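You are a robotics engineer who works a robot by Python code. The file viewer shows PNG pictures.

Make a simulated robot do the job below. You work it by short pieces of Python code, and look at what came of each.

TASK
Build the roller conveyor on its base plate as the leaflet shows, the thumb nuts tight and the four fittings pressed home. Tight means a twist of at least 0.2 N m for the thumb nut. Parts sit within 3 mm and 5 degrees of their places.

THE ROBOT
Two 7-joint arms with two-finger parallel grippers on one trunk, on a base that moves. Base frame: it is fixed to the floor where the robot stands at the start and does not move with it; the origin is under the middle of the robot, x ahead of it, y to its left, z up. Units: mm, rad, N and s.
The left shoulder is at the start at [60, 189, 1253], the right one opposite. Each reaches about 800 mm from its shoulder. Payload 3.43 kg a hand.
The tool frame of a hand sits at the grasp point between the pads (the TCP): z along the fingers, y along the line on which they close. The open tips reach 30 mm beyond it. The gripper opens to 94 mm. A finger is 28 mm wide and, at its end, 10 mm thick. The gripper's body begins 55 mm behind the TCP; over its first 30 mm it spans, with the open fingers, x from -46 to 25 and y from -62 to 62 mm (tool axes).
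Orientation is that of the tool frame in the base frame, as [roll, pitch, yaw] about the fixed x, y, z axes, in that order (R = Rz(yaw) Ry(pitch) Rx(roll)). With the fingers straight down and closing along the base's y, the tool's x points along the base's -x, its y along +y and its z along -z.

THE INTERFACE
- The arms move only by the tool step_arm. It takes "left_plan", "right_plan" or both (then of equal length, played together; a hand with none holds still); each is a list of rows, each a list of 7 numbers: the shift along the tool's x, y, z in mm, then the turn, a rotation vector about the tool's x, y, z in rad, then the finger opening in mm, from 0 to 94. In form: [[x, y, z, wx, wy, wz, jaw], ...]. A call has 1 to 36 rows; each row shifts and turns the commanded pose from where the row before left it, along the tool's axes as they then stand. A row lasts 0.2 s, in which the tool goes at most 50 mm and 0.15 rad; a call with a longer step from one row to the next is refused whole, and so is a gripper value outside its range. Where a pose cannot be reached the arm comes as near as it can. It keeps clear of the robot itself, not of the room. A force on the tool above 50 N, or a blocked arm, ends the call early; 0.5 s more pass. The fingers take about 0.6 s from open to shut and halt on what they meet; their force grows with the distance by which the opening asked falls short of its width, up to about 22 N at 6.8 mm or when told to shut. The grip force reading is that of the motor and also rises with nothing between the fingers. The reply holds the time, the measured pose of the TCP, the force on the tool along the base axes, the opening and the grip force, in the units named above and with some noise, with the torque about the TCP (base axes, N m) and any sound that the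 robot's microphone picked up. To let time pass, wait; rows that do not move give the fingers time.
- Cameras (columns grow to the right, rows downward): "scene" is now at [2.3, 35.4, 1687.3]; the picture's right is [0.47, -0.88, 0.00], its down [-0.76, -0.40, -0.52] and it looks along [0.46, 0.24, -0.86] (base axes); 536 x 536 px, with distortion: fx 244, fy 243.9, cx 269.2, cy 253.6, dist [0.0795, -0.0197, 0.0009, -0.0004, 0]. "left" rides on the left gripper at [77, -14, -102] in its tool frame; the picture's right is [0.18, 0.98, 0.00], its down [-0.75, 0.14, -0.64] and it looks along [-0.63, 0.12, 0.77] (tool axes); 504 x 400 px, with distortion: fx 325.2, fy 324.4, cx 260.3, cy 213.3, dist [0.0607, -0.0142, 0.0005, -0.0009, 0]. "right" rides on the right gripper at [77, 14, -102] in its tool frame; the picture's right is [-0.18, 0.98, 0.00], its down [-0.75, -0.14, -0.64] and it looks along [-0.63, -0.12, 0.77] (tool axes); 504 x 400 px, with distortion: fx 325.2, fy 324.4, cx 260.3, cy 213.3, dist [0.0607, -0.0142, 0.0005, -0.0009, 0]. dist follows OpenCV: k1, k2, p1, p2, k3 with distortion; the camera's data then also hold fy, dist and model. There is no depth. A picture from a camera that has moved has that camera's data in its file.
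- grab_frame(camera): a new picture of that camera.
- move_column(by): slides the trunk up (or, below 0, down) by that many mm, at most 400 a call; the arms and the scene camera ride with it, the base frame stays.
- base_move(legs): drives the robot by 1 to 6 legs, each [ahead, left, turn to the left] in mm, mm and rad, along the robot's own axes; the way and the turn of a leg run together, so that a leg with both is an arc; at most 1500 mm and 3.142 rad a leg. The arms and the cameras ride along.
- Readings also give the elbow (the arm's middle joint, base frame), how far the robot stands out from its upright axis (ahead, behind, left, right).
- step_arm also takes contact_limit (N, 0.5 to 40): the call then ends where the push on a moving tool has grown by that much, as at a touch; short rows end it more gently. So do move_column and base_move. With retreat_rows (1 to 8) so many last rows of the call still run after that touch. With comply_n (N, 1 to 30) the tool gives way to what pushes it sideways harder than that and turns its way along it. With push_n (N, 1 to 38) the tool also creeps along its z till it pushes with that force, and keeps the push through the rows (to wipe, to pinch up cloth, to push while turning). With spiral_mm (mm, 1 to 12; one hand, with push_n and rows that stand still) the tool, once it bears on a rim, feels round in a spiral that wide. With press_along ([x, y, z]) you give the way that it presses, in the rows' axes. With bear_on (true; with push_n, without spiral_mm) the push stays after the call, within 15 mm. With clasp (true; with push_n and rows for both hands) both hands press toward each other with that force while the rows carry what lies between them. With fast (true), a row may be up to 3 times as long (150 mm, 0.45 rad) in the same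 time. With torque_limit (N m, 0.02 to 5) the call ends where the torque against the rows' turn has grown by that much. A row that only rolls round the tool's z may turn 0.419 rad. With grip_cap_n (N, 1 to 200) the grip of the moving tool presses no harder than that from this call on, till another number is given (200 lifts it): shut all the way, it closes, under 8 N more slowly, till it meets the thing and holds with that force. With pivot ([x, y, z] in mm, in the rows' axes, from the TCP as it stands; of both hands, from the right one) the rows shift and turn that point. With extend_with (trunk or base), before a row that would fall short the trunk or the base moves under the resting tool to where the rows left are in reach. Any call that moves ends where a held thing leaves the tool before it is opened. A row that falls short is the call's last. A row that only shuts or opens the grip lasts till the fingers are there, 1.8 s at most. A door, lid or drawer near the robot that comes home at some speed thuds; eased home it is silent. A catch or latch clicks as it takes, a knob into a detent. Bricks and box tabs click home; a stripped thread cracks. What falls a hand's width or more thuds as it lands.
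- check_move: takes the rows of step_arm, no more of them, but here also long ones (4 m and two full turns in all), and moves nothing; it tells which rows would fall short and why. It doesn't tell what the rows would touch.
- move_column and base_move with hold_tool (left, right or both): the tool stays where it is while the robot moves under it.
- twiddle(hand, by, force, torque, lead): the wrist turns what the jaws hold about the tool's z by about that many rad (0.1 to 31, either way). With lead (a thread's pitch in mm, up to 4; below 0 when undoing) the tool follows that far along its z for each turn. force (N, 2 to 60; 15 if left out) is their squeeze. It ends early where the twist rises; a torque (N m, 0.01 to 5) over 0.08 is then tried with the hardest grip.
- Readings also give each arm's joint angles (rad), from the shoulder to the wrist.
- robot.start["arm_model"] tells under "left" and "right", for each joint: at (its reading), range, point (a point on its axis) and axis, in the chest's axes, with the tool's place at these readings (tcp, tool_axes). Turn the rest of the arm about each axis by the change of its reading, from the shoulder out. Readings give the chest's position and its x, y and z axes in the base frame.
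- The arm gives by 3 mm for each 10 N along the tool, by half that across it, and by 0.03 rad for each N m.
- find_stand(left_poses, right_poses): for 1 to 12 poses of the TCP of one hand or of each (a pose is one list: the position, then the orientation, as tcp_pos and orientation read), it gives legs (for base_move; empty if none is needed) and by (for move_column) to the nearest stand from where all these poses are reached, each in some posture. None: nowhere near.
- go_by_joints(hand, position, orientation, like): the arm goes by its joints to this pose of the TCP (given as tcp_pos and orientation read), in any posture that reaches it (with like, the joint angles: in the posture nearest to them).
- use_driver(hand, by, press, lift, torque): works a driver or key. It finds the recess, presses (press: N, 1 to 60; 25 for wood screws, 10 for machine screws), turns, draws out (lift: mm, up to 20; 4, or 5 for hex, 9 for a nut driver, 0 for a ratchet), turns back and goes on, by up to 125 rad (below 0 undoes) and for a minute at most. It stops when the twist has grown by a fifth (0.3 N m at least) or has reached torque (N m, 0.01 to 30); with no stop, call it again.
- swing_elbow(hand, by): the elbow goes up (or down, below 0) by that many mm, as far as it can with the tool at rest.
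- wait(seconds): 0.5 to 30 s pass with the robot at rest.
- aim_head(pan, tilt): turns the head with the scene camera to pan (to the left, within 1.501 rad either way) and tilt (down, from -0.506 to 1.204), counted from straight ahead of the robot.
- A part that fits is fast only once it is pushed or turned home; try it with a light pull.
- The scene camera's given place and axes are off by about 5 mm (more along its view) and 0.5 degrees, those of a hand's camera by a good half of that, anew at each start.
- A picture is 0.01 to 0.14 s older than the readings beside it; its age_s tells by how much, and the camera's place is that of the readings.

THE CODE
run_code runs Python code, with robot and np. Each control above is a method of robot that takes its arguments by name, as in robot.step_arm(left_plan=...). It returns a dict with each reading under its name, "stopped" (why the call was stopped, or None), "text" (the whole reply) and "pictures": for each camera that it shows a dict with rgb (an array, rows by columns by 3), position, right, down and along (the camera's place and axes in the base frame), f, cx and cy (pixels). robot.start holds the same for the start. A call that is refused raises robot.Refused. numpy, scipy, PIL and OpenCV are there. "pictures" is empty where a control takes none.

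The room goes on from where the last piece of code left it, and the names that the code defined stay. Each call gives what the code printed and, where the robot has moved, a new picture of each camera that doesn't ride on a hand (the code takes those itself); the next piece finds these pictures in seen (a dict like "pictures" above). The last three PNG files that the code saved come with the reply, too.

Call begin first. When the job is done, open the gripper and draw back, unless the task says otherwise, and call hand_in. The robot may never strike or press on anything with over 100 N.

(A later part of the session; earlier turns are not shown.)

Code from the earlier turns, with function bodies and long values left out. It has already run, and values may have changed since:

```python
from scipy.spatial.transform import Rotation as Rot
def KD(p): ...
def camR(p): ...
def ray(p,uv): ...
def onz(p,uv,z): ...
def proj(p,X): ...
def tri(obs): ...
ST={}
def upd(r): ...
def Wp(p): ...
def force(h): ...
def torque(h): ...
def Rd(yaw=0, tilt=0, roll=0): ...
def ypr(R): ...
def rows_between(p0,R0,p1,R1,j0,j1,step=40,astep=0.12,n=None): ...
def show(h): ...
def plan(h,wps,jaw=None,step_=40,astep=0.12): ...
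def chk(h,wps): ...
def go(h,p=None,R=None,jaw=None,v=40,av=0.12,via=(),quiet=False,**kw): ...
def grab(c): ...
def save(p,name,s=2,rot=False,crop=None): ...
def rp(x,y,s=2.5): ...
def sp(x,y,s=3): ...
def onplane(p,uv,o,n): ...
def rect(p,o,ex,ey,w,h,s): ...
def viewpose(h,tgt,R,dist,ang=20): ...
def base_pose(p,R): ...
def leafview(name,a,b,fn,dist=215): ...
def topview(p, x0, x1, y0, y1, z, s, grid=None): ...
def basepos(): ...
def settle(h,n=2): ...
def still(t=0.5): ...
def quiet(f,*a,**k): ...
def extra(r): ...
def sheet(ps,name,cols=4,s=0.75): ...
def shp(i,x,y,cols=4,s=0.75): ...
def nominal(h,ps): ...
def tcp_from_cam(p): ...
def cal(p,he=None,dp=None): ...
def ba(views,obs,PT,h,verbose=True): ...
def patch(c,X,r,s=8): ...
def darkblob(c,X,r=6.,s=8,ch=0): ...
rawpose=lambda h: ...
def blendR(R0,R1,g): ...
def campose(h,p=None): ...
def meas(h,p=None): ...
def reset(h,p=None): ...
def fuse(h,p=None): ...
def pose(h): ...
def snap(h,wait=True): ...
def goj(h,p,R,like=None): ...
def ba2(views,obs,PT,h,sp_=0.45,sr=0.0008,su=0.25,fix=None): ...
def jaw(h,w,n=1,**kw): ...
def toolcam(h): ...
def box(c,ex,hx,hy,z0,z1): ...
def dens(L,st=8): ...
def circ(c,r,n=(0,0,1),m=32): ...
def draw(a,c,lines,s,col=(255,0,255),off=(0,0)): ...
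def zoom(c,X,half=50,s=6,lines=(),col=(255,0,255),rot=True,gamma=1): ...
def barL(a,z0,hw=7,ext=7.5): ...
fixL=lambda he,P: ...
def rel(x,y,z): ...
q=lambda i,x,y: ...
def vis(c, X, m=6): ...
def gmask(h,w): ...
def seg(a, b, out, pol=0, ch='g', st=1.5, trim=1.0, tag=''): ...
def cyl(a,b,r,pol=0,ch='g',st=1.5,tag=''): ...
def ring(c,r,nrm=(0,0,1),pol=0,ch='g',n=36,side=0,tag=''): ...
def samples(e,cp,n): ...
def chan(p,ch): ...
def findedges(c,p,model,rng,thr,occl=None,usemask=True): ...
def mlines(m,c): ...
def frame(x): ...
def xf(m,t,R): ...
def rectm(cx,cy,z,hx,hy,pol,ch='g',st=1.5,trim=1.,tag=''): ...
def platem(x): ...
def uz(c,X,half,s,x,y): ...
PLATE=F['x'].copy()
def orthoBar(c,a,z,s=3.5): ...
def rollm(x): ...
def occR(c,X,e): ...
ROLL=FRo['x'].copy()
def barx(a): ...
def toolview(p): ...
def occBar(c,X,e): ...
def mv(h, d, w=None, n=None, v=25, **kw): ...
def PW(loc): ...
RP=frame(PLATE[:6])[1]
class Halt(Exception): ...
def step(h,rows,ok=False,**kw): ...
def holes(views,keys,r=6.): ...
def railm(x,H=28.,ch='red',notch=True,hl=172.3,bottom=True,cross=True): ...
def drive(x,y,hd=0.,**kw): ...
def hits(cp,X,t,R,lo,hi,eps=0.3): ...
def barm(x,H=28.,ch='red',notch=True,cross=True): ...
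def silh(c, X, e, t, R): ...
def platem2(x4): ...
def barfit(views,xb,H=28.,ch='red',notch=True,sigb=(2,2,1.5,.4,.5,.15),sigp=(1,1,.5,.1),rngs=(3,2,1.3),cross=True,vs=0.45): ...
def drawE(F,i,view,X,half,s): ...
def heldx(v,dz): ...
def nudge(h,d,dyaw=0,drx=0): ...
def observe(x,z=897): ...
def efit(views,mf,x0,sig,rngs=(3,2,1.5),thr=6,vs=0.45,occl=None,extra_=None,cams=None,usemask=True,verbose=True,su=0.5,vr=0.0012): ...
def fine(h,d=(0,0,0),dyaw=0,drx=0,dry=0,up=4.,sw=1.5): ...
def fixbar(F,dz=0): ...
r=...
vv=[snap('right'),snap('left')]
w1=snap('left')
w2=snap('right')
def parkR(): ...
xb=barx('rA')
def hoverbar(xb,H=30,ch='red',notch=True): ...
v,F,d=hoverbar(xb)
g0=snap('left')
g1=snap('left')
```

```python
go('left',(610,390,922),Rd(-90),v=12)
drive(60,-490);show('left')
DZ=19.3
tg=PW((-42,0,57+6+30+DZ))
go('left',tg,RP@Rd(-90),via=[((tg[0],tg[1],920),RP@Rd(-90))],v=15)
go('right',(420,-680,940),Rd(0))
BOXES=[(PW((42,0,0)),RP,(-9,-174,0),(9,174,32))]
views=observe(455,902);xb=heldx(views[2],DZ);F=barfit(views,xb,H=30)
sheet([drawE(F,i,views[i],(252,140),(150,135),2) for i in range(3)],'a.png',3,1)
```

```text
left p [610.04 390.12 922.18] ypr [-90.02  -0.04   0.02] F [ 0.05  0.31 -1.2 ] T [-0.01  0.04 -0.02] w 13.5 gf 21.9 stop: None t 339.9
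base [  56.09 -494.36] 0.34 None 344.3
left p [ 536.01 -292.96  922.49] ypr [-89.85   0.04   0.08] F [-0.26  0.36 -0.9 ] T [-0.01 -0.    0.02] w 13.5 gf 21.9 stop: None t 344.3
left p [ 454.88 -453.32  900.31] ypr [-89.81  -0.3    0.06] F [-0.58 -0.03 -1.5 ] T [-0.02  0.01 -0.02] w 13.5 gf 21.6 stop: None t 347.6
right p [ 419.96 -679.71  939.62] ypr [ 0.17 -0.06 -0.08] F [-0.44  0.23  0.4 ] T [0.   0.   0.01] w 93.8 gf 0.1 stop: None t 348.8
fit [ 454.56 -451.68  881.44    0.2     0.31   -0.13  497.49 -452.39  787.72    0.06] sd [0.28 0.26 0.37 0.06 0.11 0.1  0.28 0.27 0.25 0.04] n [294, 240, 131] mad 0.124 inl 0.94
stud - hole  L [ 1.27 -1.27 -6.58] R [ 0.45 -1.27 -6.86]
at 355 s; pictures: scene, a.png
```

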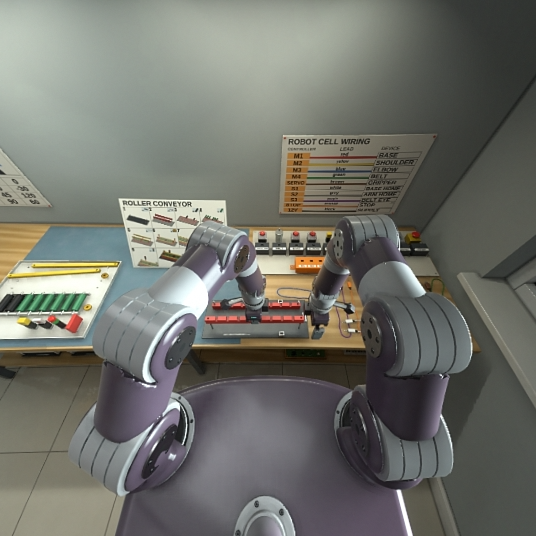

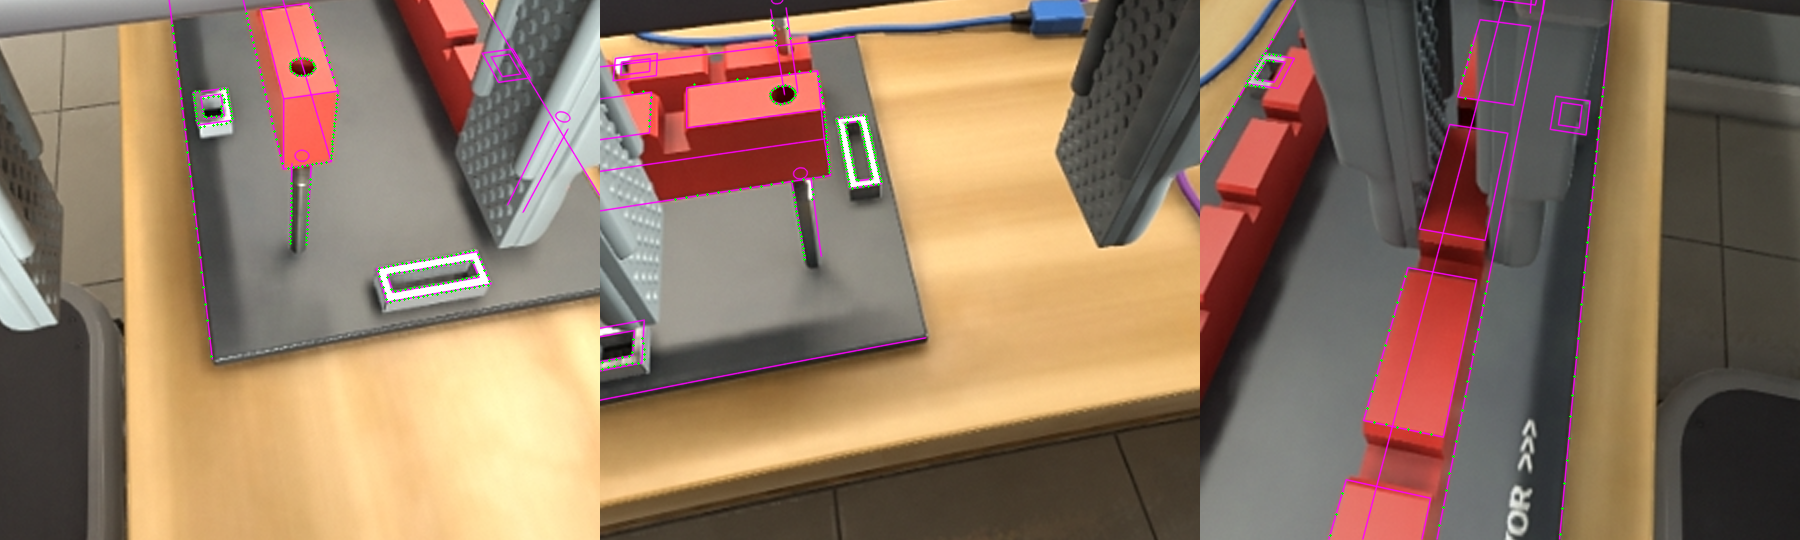

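```python
xb=fixbar(F,-3.5)
views=observe(455,902);F=barfit(views,xb,H=30)
for it in range(4):
    if np.hypot(*F['err'][:,:2].T).max()<0.55: break
    xb=fixbar(F,0);views=observe(455,902);F=barfit(views,xb,H=30)
show('left')
```

```text
nudge [ 0.86 -1.27 -3.5 ] -0.145
fit [ 454.96 -452.68  877.85    0.11    0.45   -0.09  497.23 -452.15  787.91    0.07] sd [0.28 0.26 0.37 0.06 0.11 0.1  0.28 0.27 0.25 0.05] n [294, 244, 127] mad 0.124 inl 0.95
stud - hole  L [ 0.31 -0.12 -3.2 ] R [ 0.12 -0.12 -2.71]
left p [ 455.61 -454.22  896.33] ypr [-89.9   -0.34   0.01] F [-0.72 -0.3  -1.6 ] T [ 0.   -0.01  0.  ] w 13.5 gf 22.5 stop: None t 362.4
at 362 s; pictures: scene
```

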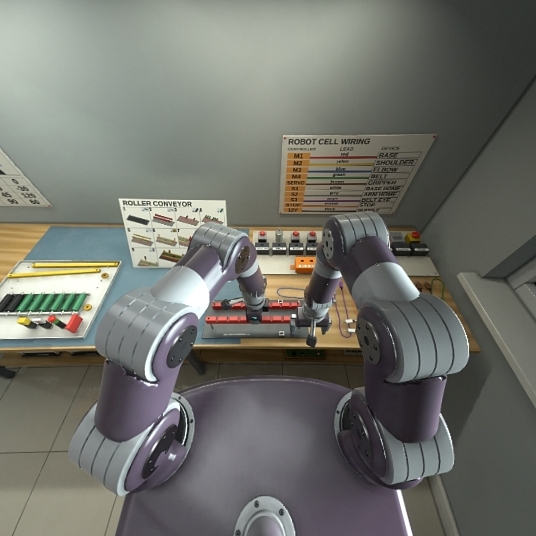

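```python
r=mv('left',[0,0,-12],v=1.5,contact_limit=4);still();show('left');print(ST['left_mean force'])
if not r['stopped']:
    r=mv('left',[0,0,-43],v=3,contact_limit=5);still();show('left');print(ST['left_mean force'])
if not r['stopped']:
    r=mv('left',[0,0,-9],v=1,contact_limit=4);still();show('left');print(ST['left_mean force'])
vv=[snap('right'),snap('left')];xb=F['x'][:6].copy();xb[2]=pose('left')[0][2]-DZ+0.5
F=barfit(vv,xb,H=30,sigb=(1,.6,1,.2,.3,.1));sheet(vv,'a.png',2,1.6)
```

```text
left p [ 455.78 -454.34  884.39] ypr [-89.87  -0.34  -0.04] F [-0.44  0.46 -1.3 ] T [-0.01 -0.02  0.  ] w 13.5 gf 22.0 stop: None t 364.9
[-0.08, 0.34, -1.35]
left p [ 455.77 -454.06  841.24] ypr [-89.89  -0.36  -0.1 ] F [-0.53  0.28 -1.2 ] T [-0.01  0.   -0.01] w 13.5 gf 22.1 stop: None t 368.7
[0.06, 0.17, -1.17]
  >> stopped in row 6 (left hand): the force on the tool changed by as much as was asked; the commanded pose now lies on the row's line, as far along as the tool got
left p [ 455.71 -454.16  837.41] ypr [-89.85  -0.34  -0.14] F [ 1.42  3.77 -0.9 ] T [ 0.29 -0.04  0.13] w 13.5 gf 22.3 stop: None t 371.0
[-0.26, 0.96, -0.4]
fit [ 455.28 -452.83  819.09    0.11    0.5    -0.04  496.91 -452.33  788.08    0.09] sd [0.31 0.28 0.36 0.08 0.15 0.09 0.31 0.29 0.28 0.05] n [278, 70] mad 0.131 inl 0.97
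stud - hole  L [-0.31 -0.18 55.57] R [-0.48 -0.19 56.38]
at 372 s; pictures: scene, a.png
```

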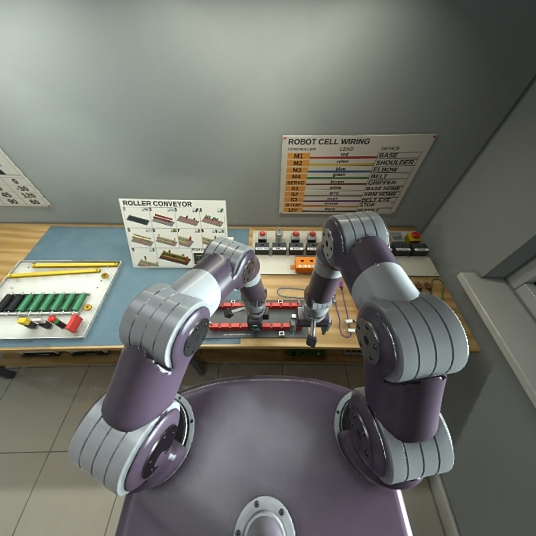

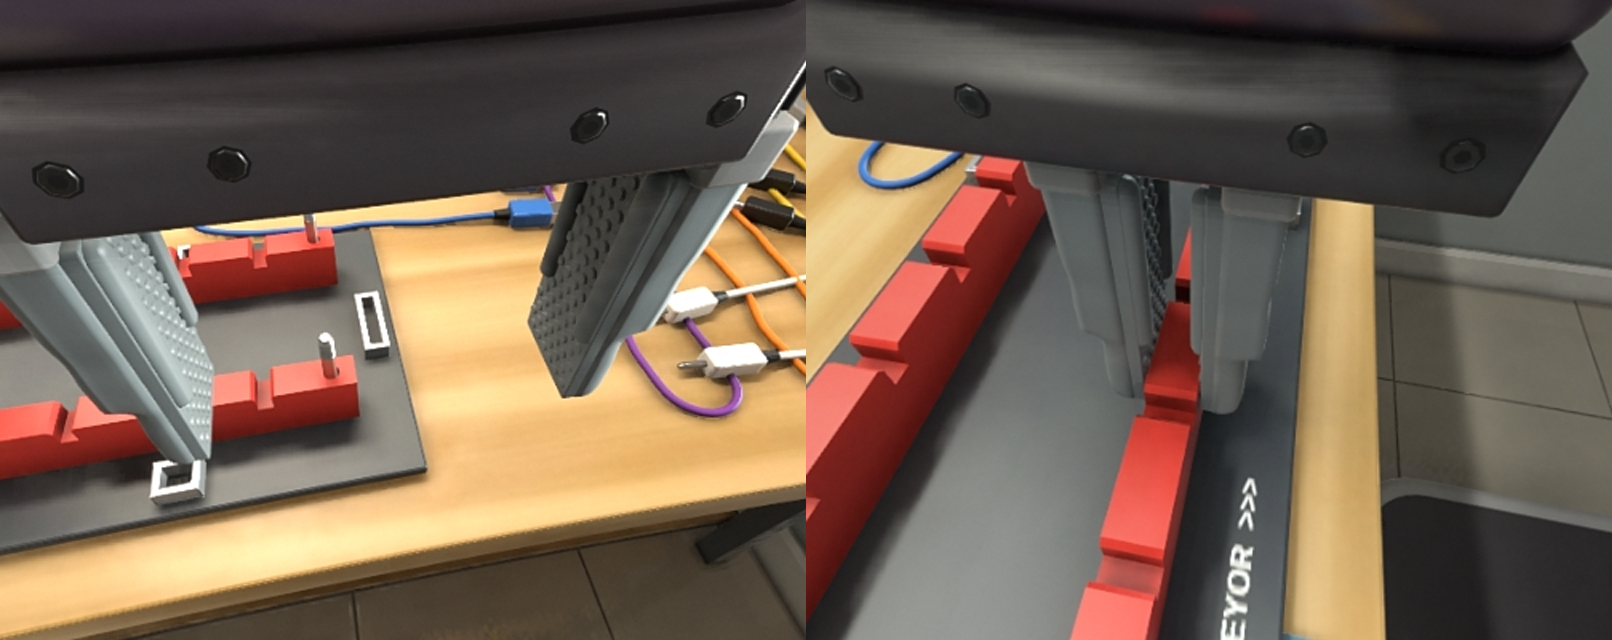

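```python
jaw('left',26);mv('left',[0,0,75],v=15);show('left')
parkR()
RV=[]
for pos in[(490,-560,905),(490,-450,905),(490,-340,905)]:
    go('left',pos,Rd(0),jaw=94,quiet=True);RV.append(snap('left'))
def asm(x):
    # plate x,y,z,yaw ; each rail dx,dy,dz,dyaw in the plate frame
    xp=PLATE.copy();xp[:4]=x[:4];t,R=frame(xp[:6]);m=platem2(x[:4])
    for j,s in enumerate((1,-1)):
        d=x[4+4*j:8+4*j];b=barm([s*42+d[0],d[1],30+d[2],d[3],0,0],30,cross=False)
        for e in b: e['tag']=e['tag']+(s,)
        b=[e for e in b if e['tag'][0]!='hole']
        for k in np.arange(-3.5,4):
            for a in(1,-1):
                b.append(seg((s*42+d[0]-7-np.radians(d[3])*k*38,d[1]+k*38+a*2.8,28+d[2]),(s*42+d[0]-7-np.radians(d[3])*k*38,d[1]+k*38+a*2.8,22.5+d[2]),(0,-a,0),0,'g',1.2,.5,('n',a,s)))
        m+=xf(b,t,R)
    return m
def asmocc(c,X,e):
    t,R=frame(PLATE[:6]);g=e['tag'];cp=c['position']
    ok=np.ones(len(X),bool)
    for s in(1,-1):
        if isinstance(g,tuple) and g[-1]==s: continue
        ok&=~hits(cp,X,t+R@[s*42,0,0],R,(-9,-174,0),(9,174,32))
    if isinstance(g,tuple): ok&=silh(c,X,e,t,R)
    if g=='e': ok&=cp[0]<t[0]+78
    if g=='ef': ok&=cp[0]>t[0]-76
    return ok
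FA=efit(RV,asm,np.r_[PLATE[:4],np.zeros(8)],[1,1,.5,.1]+[.5,.5,1,.1]*2,occl=asmocc,rngs=(2.5,1.5,1.2));FA['mf']=asm
sheet([drawE(FA,i,RV[i],(252,130),(150,125),3) for i in(0,2)],'a.png',2,1)
```

```text
left p [ 455.58 -454.24  912.71] ypr [-89.84  -0.37  -0.14] F [0.05 0.31 0.7 ] T [-0.02  0.01  0.01] w 25.8 gf 0.0 stop: None t 374.1
   (pose re-synced)
right p [ 386.09 -826.35 1000.21] ypr [0.03 0.38 0.32] F [0.54 0.17 0.3 ] T [-0.02  0.02  0.03] w 93.8 gf 0.0 stop: None t 376.2
fit [ 497.24 -453.26  787.82    0.13   -0.56   -0.71    1.23    0.06    0.49   -0.15    0.99   -0.01] sd [0.26 0.26 0.24 0.04 0.1  0.09 0.16 0.02 0.06 0.07 0.18 0.02] n [528, 416, 385] mad 0.116 inl 0.93
at 384 s; pictures: scene, a.png
```

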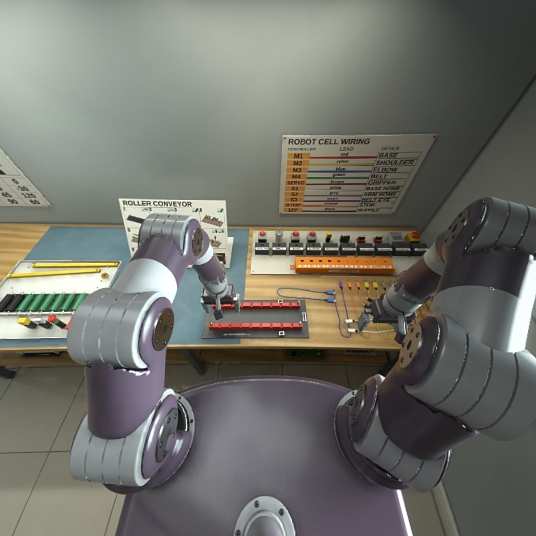

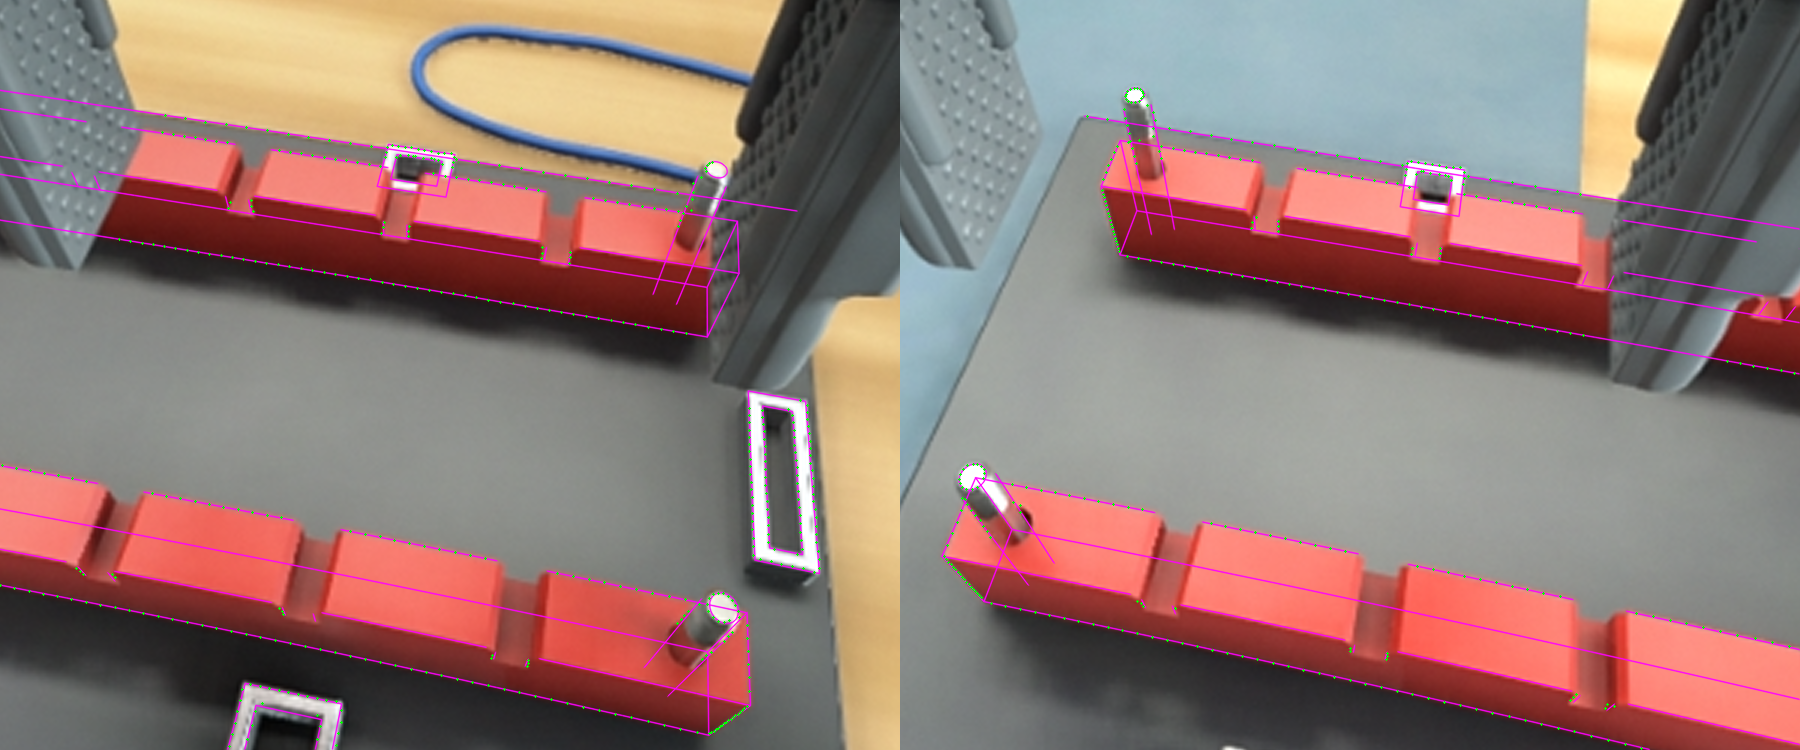

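```python
PLATE[:4]=[497.2,-452.85,788.9,0.09];PLATE[11]=8.25;PLATE[12]=55.9;RP=frame(PLATE[:6])[1]
c0=PW((0,0,30))
go('left',c0+[0,0,45],Rd(-90),jaw=40,via=[((495,-400,925),Rd(-45))])
mv('left',[0,0,-27],v=5,contact_limit=3);show('left')
def asmfit(views,x0=None,sp=(1,1,.5,.1),**kw):
    F=efit(views,asm,np.r_[PLATE[:4],np.zeros(8) if x0 is None else x0],list(sp)+[.5,.5,.15,.05]*2,occl=asmocc,rngs=(2.5,1.5,1.2),**kw);F['mf']=asm;return F
v=snap('left');FA=asmfit([v],vs=0,sp=(1,.5,.2,.1));t,R=v['tcpc']
print('gap centre - tcp',FA['x'][0]+(FA['x'][4]+FA['x'][8])/2-t[0])
save(drawE(FA,0,v,(252,140),(240,135),3),'a.png',1)
```

```text
left p [ 495.84 -453.62  863.35] ypr [-90.15  -0.18   0.03] F [0.51 0.75 0.1 ] T [-0.01  0.02  0.03] w 40.5 gf 0.0 stop: None t 387.0
left p [ 496.55 -453.69  836.71] ypr [-90.11  -0.22   0.05] F [ 0.31 -0.05  0.3 ] T [-0.   -0.01  0.02] w 40.5 gf 0.0 stop: None t 388.6
fit [ 497.73 -452.85  788.91    0.09   -1.      0.51    0.02   -0.02   -0.02   -0.5     0.02    0.01] sd [0.08 0.29 0.16 0.04 0.14 0.3  0.14 0.04 0.08 0.3  0.14 0.04] n [132] mad 0.092 inl 0.98
gap centre - tcp 0.4229394238197983
at 389 s; pictures: scene, a.png
```

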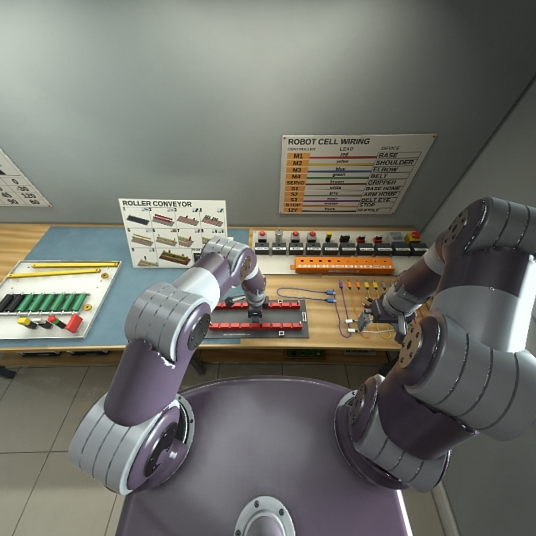

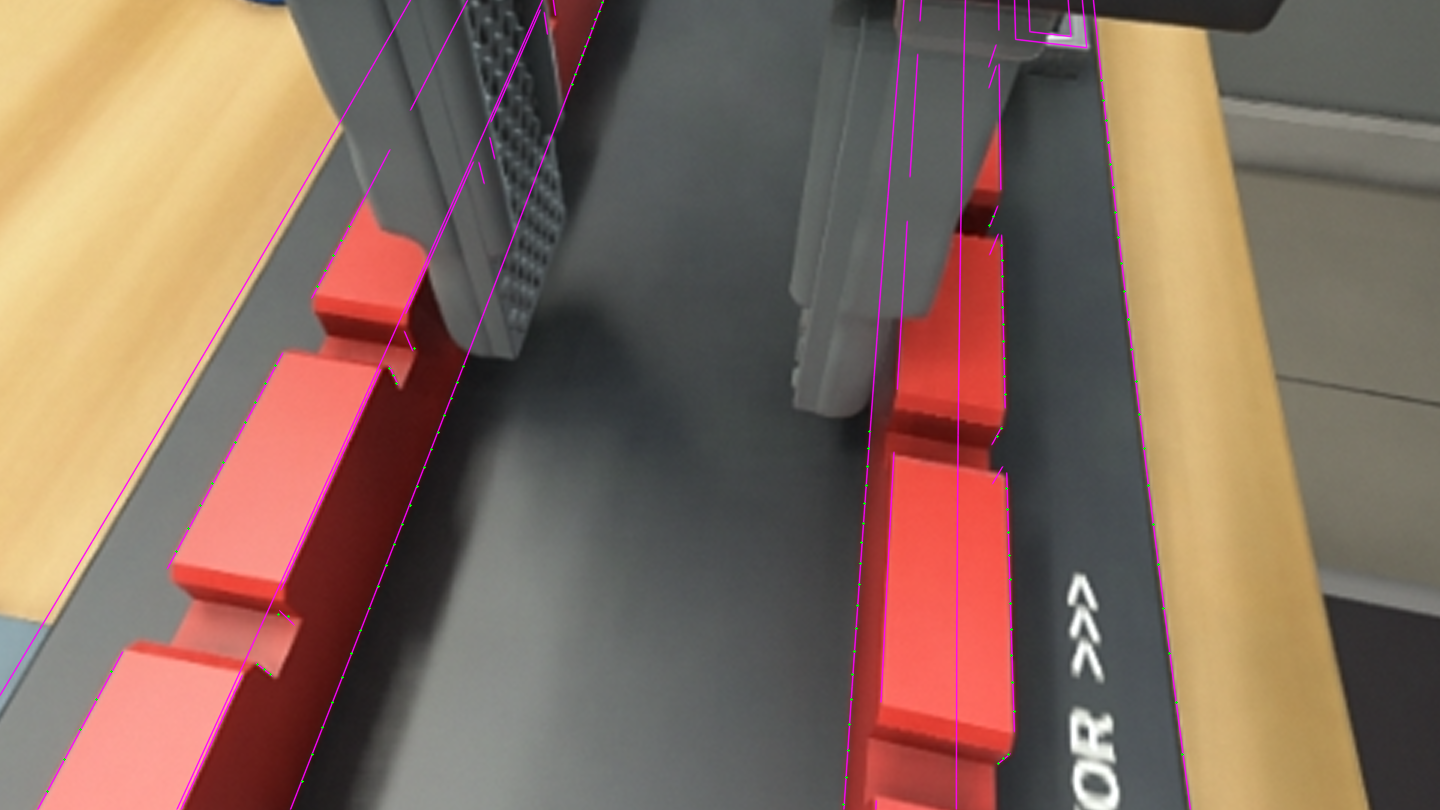

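```python
mv('left',[0.4,0,0]);jaw('left',46);show('left')
jaw('left',50.2);still();show('left')
jaw('left',40);v=snap('left');FA=asmfit([v],vs=0,sp=(1,.5,.2,.1));print('gap',70+FA['x'][4]-FA['x'][8])
```

```text
left p [ 496.95 -453.69  836.71] ypr [-90.11  -0.22   0.05] F [ 0.42  0.8  -0.6 ] T [ 0.04 -0.03  0.01] w 45.8 gf 0.1 stop: None t 390.3
left p [ 496.95 -453.69  836.71] ypr [-90.11  -0.22   0.05] F [-0.75  0.28 -0.3 ] T [ 0.    0.01 -0.01] w 50.5 gf 0.1 stop: None t 391.4
fit [ 497.89 -453.04  788.84    0.06   -0.42    0.42   -0.01   -0.02   -1.19   -0.62    0.04    0.01] sd [0.08 0.29 0.16 0.04 0.14 0.3  0.14 0.04 0.08 0.3  0.14 0.04] n [138] mad 0.055 inl 0.97
gap 70.76919921232536
at 393 s; pictures: scene
```

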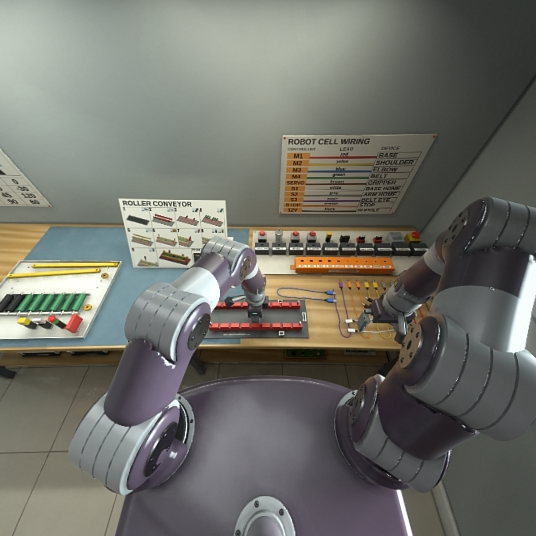

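```python
mv('left',[0,0,70],v=20)
RV=[]
for pos,yaw in[((495,-450,905),-90),((490,-560,905),0),((490,-450,905),0),((490,-340,905),0)]:
    go('left',pos,Rd(yaw),jaw=94,quiet=True);RV.append(snap('left'))
def platem2(x4):
    x=PLATE.copy();x[:4]=x4;m=platem(x);t,R=frame(x[:6])
    return m+xf([seg((-PXF[0],-197,0),(-PXF[0],197,0),(-1,0,0),-1,st=6,tag='ef')],t,R)
PXF=[77.5]
def asmP(x):
    PLATE[13]=x[12];PXF[0]=x[13];return asm(x[:12])
FA=efit(RV,asmP,np.r_[PLATE[:4],np.zeros(8),77.5,77.5],[1,1,.5,.1]+[.5,.5,.15,.05]*2+[1,1],occl=asmocc,rngs=(2.5,1.5,1.2));asmP(FA['x'])
PLATE[:4]=(PLATE[:4]+FA['x'][:4])/2;RAILS=FA['x'][4:12].copy();RP=frame(PLATE[:6])[1];print(PLATE,RAILS)
def rollc(i):
    cx,y0,z,pitch,yaw=ROLL[:5];return np.array([cx,y0,z])+Rot.from_euler('z',yaw,degrees=True).as_matrix()@[0,-(i-3.5)*pitch,0]
def roller1(x,black):
    # x,y,z,yaw,pitch ; axis along local x
    pc=(-1,'g') if black else(1,'grn');r=11.75
    m=[cyl((-31,0,0),(31,0,0),r,*pc,st=2,tag=('body',))]
    for s in(1,-1): m+=[ring((s*33.7,0,0),r-.15,(s,0,0),*pc,n=48,tag=('end',s))]
    return xf(m,*frame([x[0],x[1],x[2],x[3],0,x[4]]))
def occRol(c,X,e):
    if e['k']!='ring': return np.ones(len(X),bool)
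    v=c['position']-X;v/=np.linalg.norm(v,axis=1)[:,None];o=(X-e['c'])/e['r'];n=e['nrm']
    side=(v*o).sum(1);face=v@n
    lat=np.abs(o@np.cross(n,[0,0,1.]))>0.32
    return ((side>0.2)&(face<0))|((side<-0.2)&(face>0)&lat)
go('left',rel(430,150,930),Rd(0),jaw=28)
drive(100,200)
i=0;c0=rollc(i);print(c0)
go('left',c0+[0,0,48],Rd(ROLL[4]),via=[(c0+[0,0,110],Rd(ROLL[4]))])
v=snap('left');mf=lambda x:roller1(x,True)
F=efit([v],mf,np.r_[c0,ROLL[4],0],[2,2,.3,.5,.1],vs=0,occl=occRol,rngs=(3,2,1.5));F['mf']=mf
print(F['x'][:3]-v['tcpc'][0]);save(drawE(F,0,v,(252,140),(150,135),3),'a.png',1)
```

```text
fit [ 496.97 -452.65  789.1     0.14    0.35   -0.58    0.1    -0.02   -0.62   -0.2     0.04   -0.02   77.02   77.37] sd [0.23 0.23 0.22 0.03 0.07 0.08 0.1  0.02 0.05 0.06 0.11 0.02 0.07 0.11] n [503, 517, 411, 379] mad 0.124 inl 0.93
[ 497.09 -452.75  789.      0.12    0.36   -0.01   42.02  162.3    65.11   95.09  186.25    8.25   55.9    77.02  197.    197.  ] [ 0.35 -0.58  0.1  -0.02 -0.62 -0.2   0.04 -0.02]
left p [ 486.16 -344.46  929.73] ypr [-0.04  0.08  0.02] F [0.06 0.54 0.  ] T [ 0.01 -0.   -0.02] w 28.0 gf 0.0 stop: None t 403.0
base [106.36 202.47] 0.29 None 407.5
[567.16 500.84 797.95]
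left p [567.55 500.   845.84] ypr [-0.5   0.03  0.07] F [-0.36 -0.04 -0.3 ] T [ 0.   -0.01  0.  ] w 28.0 gf 0.1 stop: None t 409.9
fit [566.64 500.49 798.11  -0.44   0.02] sd [0.1  0.06 0.2  0.15 0.1 ] n [75] mad 0.172 inl 0.79
[ -0.96   0.67 -47.69]
at 410 s; pictures: scene, a.png
```

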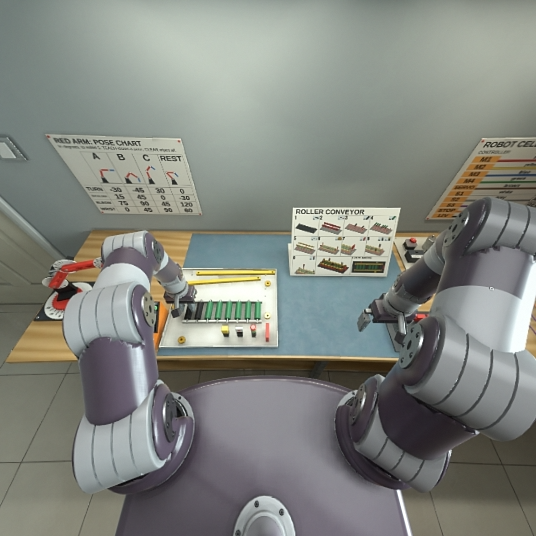

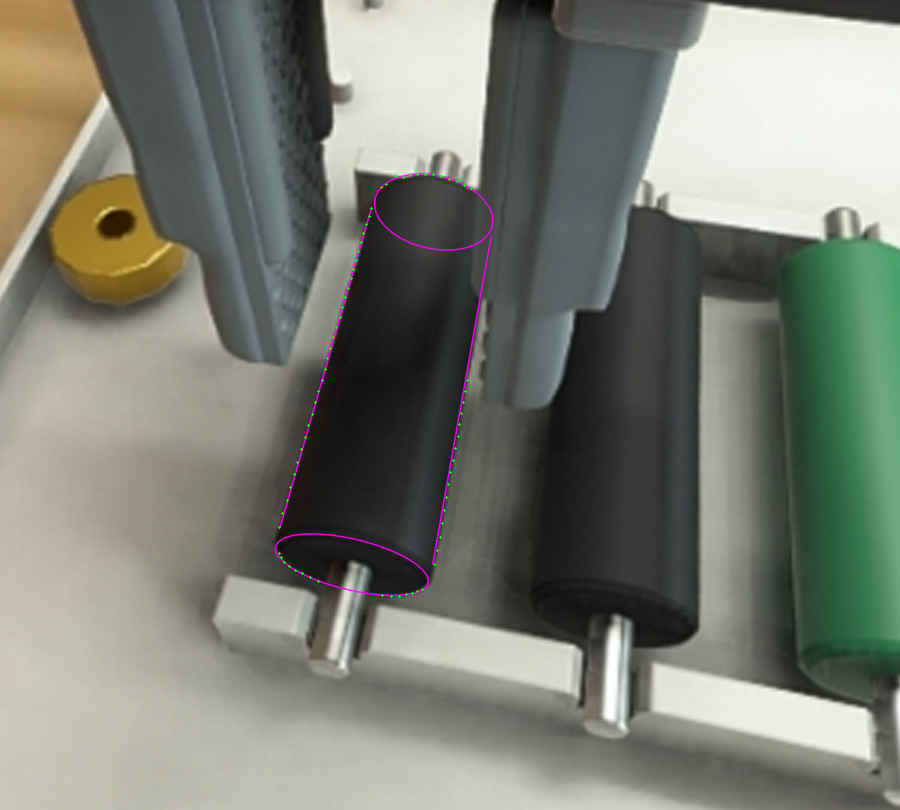

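```python
def roller1(x,black):
    pc=(-1,'g') if black else(1,'grn');r=12.0 if black else 11.85
    m=[cyl((-31,0,0),(31,0,0),r,*pc,st=2,tag=('body',))]
    for s in(1,-1): m+=[ring((s*33.6,0,0),r-.2,(s,0,0),*pc,n=48,tag=('end',s))]
    return xf(m,*frame([x[0],x[1],x[2],x[3],0,x[4]]))
def fitroller(v,x0,black,sig):
    mf=lambda x:roller1(x,black)
    F=efit([v],mf,x0,sig,vs=0,occl=occRol,rngs=(3,2,1.5));F['mf']=mf;return F
def graspRoller(i,black):
    c0=rollc(i);v=snap('left');F=fitroller(v,np.r_[c0,ROLL[4],0],black,[2,2,.2,.4,.1]);d=F['x'][:3]-v['tcpc'][0];print('roller - tcp',d)
    assert np.abs(d[:2]).max()<3
    mv('left',[d[0],d[1],-3]);r=mv('left',[0,0,d[2]+3+24],v=4,contact_limit=3)
    if r['stopped']: show('left');raise Halt('touch')
    jaw('left',0);still();show('left');assert 21<ST['left_gripper_width']<25.5
    mv('left',[0,0,10],v=4);mv('left',[0,0,22],v=8);v=snap('left');show('left')
    t,R=v['tcpc'];F2=fitroller(v,np.r_[t+R@[0,0,24],ypr(R)[0],0],black,[2,.3,.5,.1,.5])
    inh=R.T@(F2['x'][:3]-t);print('in hand',inh,'pitch',F2['x'][4])
    return inh,[drawE(F,0,None,(252,140),(100,135),2),drawE(F2,0,None,(252,140),(100,135),2)]
inh,ims=graspRoller(0,True);sheet(ims,'a.png',2,1.5)
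```

```text
fit [566.7  500.35 797.9   -0.55   0.01] sd [0.09 0.05 0.16 0.12 0.1 ] n [71] mad 0.068 inl 0.97
roller - tcp [ -0.9    0.54 -47.91]
left p [567.1  500.84 821.14] ypr [-0.52 -0.    0.11] F [ 0.44 -0.23 -0.1 ] T [ 0.02  0.01 -0.02] w 22.7 gf 21.3 stop: None t 414.1
left p [567.05 500.92 853.23] ypr [-0.51 -0.03  0.13] F [-0.27 -0.08 -1.3 ] T [-0.01 -0.03 -0.03] w 22.7 gf 21.9 stop: None t 416.5
fit [568.02 501.13 830.37  -0.51  -0.23] sd [0.14 0.08 0.28 0.09 0.35] n [41] mad 0.203 inl 0.98
in hand [-1.17  0.19 22.83] pitch -0.22992361674133763
at 417 s; pictures: scene, a.png
```

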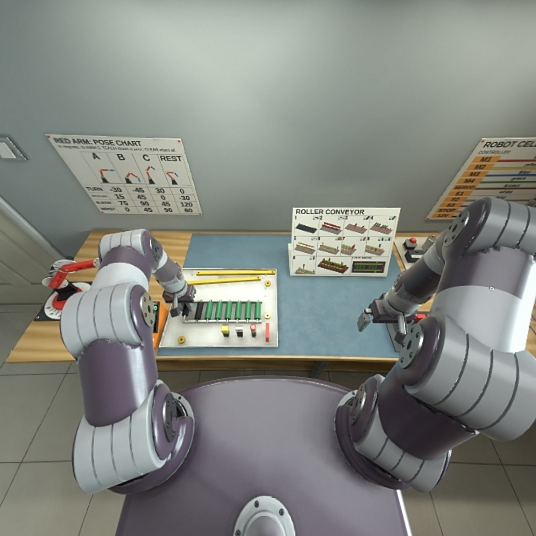

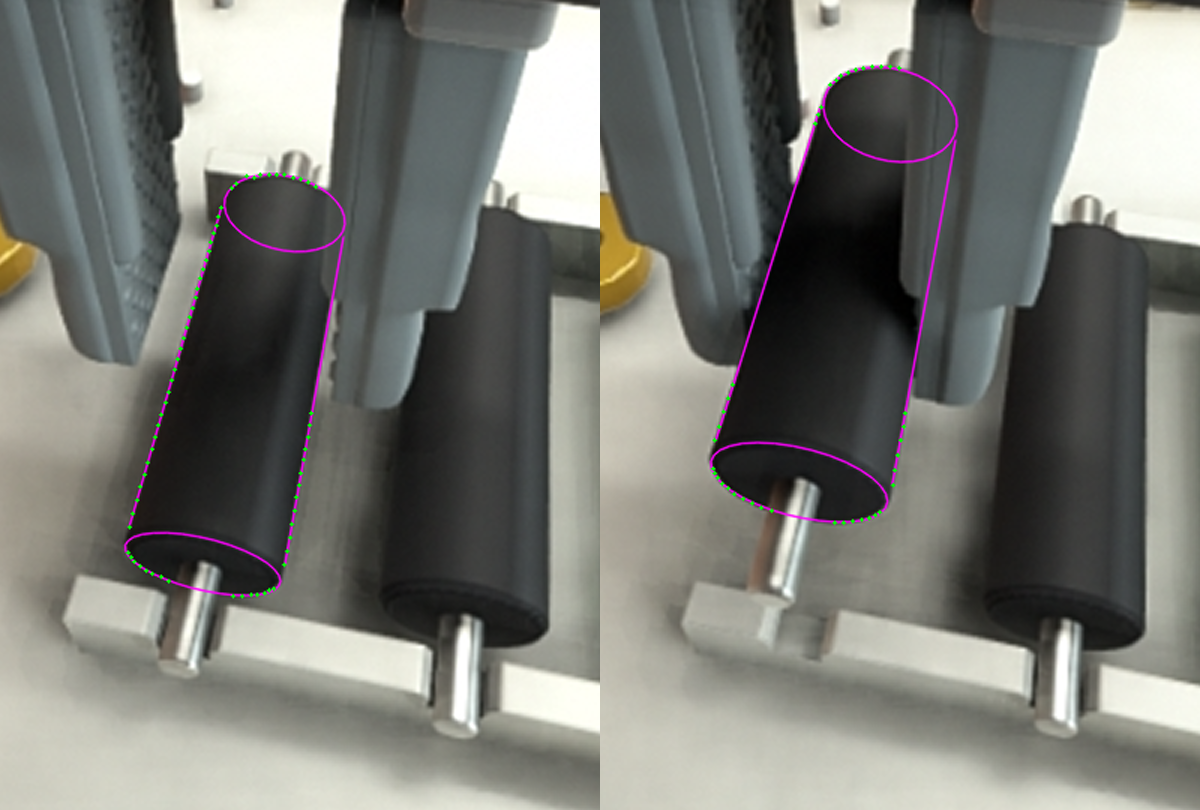

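```python
v=snap('left');F1=fitroller(v,np.r_[rollc(1),ROLL[4],0],True,[2,2,.2,.4,.1]);print(rollc(1),v['tcpc'][0],ypr(v['tcpc'][1]))
go('left',(560,480,900),Rd(0),v=15)
drive(60,-490);show('left')
def notch(k):  # k=1..8 from the left
    y=(4.5-k)*38+(RAILS[1]+RAILS[5])/2;return PW(((RAILS[0]+RAILS[4])/2,y,30))
tg=notch(8)+[0,0,23+16]
go('left',tg,RP@Rd(0),via=[((tg[0],tg[1],900),RP@Rd(0))],v=20)
hv=snap('left');save(zoom(cal(hv),(252,140),(150,135),3),'a.png',1)
```

```text
fit [567.35 462.28 797.97  -0.49   0.  ] sd [0.1  0.05 0.16 0.14 0.1 ] n [69] mad 0.098 inl 0.96
[566.85 462.77 797.95] [566.87 500.9  853.2 ] [-0.51 -0.06  0.13]
left p [559.99 479.97 899.75] ypr [ 0.02  0.04 -0.08] F [ 0.14  0.49 -0.3 ] T [ 0.01 -0.02  0.  ] w 22.7 gf 22.1 stop: None t 418.4
base [  58.83 -493.89] 0.17 None 422.8
left p [ 513.   -214.33  898.84] ypr [ 0.07  0.12 -0.2 ] F [ 0.18 -0.09 -0.1 ] T [-0.03  0.01 -0.04] w 22.7 gf 21.6 stop: None t 422.8
left p [ 496.9  -586.88  857.95] ypr [0.11 0.09 0.37] F [ 0.36  0.04 -0.6 ] T [-0.01  0.03  0.02] w 22.7 gf 22.0 stop: None t 428.0
at 429 s; pictures: scene, a.png
```

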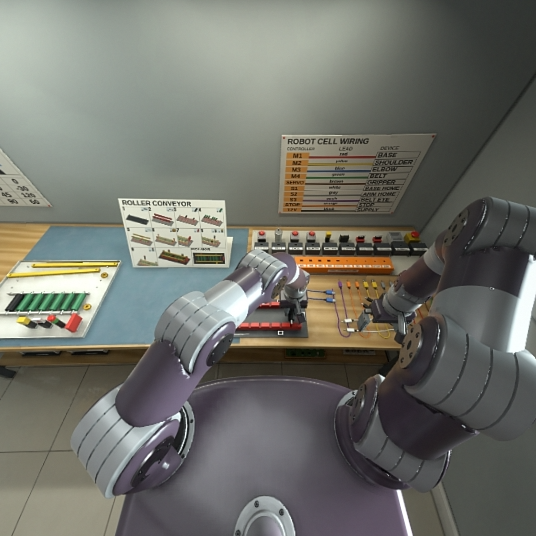

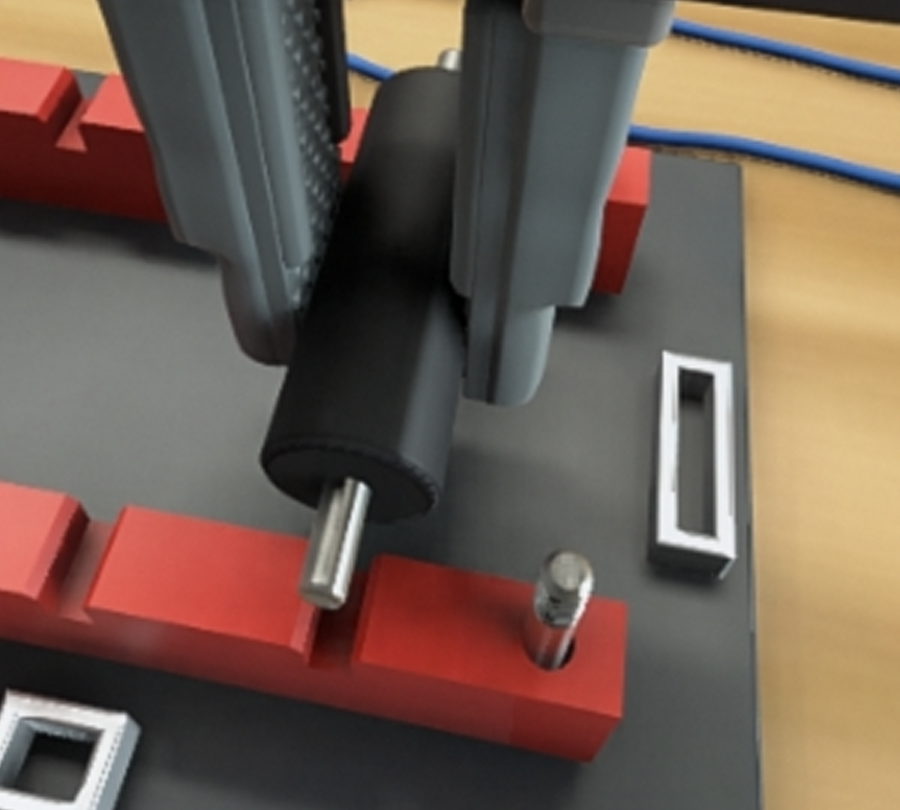

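```python
PLACED=[]
def rolocc(c,X,v,inh):
    t,R=v['tcpc'];ok=~hits(c['position'],X,t+R@inh,R,(-36,-14,-14),(36,14,14))&~hits(c['position'],X,t+R@inh,R,(-50,-5,-5),(50,5,5))
    for k in PLACED: ok&=~hits(c['position'],X,notch(k)-[0,0,5.5],RP,(-36,-14,-14),(36,14,14))&~hits(c['position'],X,notch(k)-[0,0,5.5],RP,(-50,-5,-5),(50,5,5))
    return ok
def alignRoller(k,inh):
    v=snap('left')
    F=efit([v],asm,np.r_[PLATE[:4],RAILS],[1.,1.,.5,.15]+[.15,.15,.05,.01]*2,vs=0,occl=lambda c,X,e:asmocc(c,X,e)&rolocc(c,X,v,inh),rngs=(2.5,1.5,1.2));F['mf']=asm
    x=F['x'];xp=PLATE.copy();xp[:4]=x[:4];t,R=frame(xp[:6]);n=t+R@[(x[4]+x[8])/2,(4.5-k)*38+(x[5]+x[9])/2,30]
    tt,Rt=v['tcpc'];e=n-(tt+Rt@inh);dyaw=x[3]+np.degrees((x[5]-x[9])/84)-ypr(Rt)[0];print('notch - roller',e,'dyaw',round(dyaw,2));return e,dyaw,F
e,dyaw,F=alignRoller(8,inh);save(drawE(F,0,None,(252,140),(240,135),3),'a.png',1)
```

```text
fit [ 497.35 -452.61  788.97    0.23    0.32   -0.27    0.1    -0.02   -0.63   -0.12    0.05   -0.02] sd [0.08 0.03 0.1  0.02 0.08 0.07 0.05 0.01 0.05 0.05 0.05 0.01] n [362] mad 0.109 inl 0.95
notch - roller [ -0.34   0.61 -17.08] dyaw 0.0
at 429 s; pictures: scene, a.png
```

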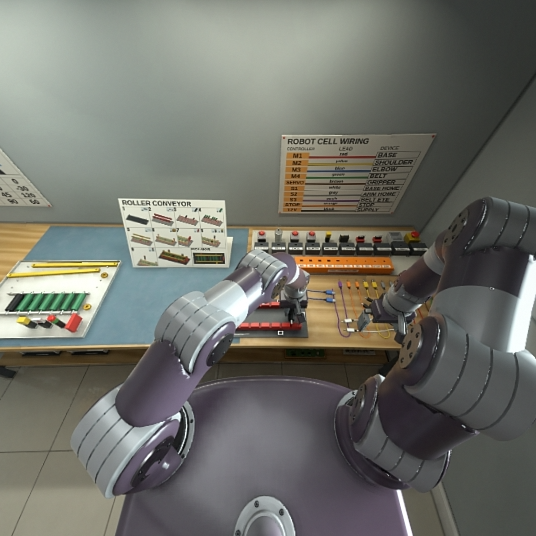

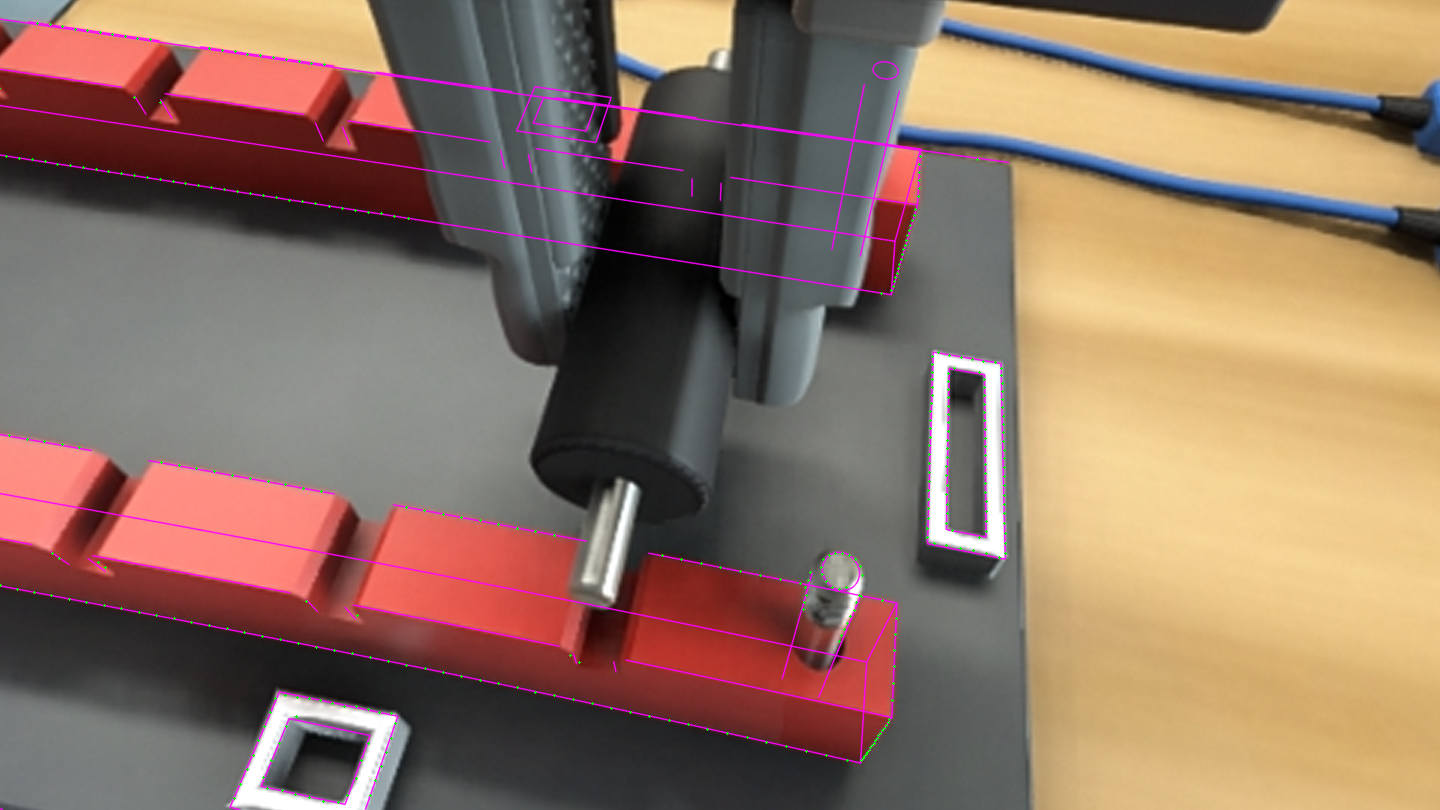

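```python
mv('left',[e[0],e[1],-3]);e,dyaw,F=alignRoller(8,inh)
z0=pose('left')[0][2]
mv('left',[e[0],e[1],-1])
r=mv('left',[0,0,e[2]+1-9],v=1.5,contact_limit=3);still();show('left');print(ST['left_mean force'])
e,dyaw,F=alignRoller(8,inh);save(drawE(F,0,None,(252,140),(150,135),3),'a.png',1)
```

```text
fit [ 497.48 -452.38  788.7     0.2     0.23   -0.26    0.09   -0.02   -0.61   -0.12    0.05   -0.02] sd [0.07 0.03 0.09 0.02 0.08 0.07 0.05 0.01 0.05 0.05 0.05 0.01] n [353] mad 0.116 inl 0.93
notch - roller [  0.69  -0.14 -14.07] dyaw 0.02
  >> stopped in row 15 (left hand): the force on the tool changed by as much as was asked; the commanded pose now lies on the row's line, as far along as the tool got
left p [ 496.04 -585.2   832.3 ] ypr [ 0.08 -0.04  0.26] F [-0.66  0.68 -0.5 ] T [ 0.    0.   -0.01] w 22.7 gf 21.4 stop: None t 434.8
[0.33, 0.1, 0.31]
fit [ 496.89 -451.95  788.35    0.16    0.26   -0.3     0.08   -0.02   -0.56    0.28    0.05   -0.02] sd [0.08 0.03 0.08 0.03 0.09 0.13 0.05 0.01 0.05 0.05 0.05 0.01] n [322] mad 0.146 inl 0.88
notch - roller [-0.    0.01  7.81] dyaw -0.26
at 435 s; pictures: scene, a.png
```

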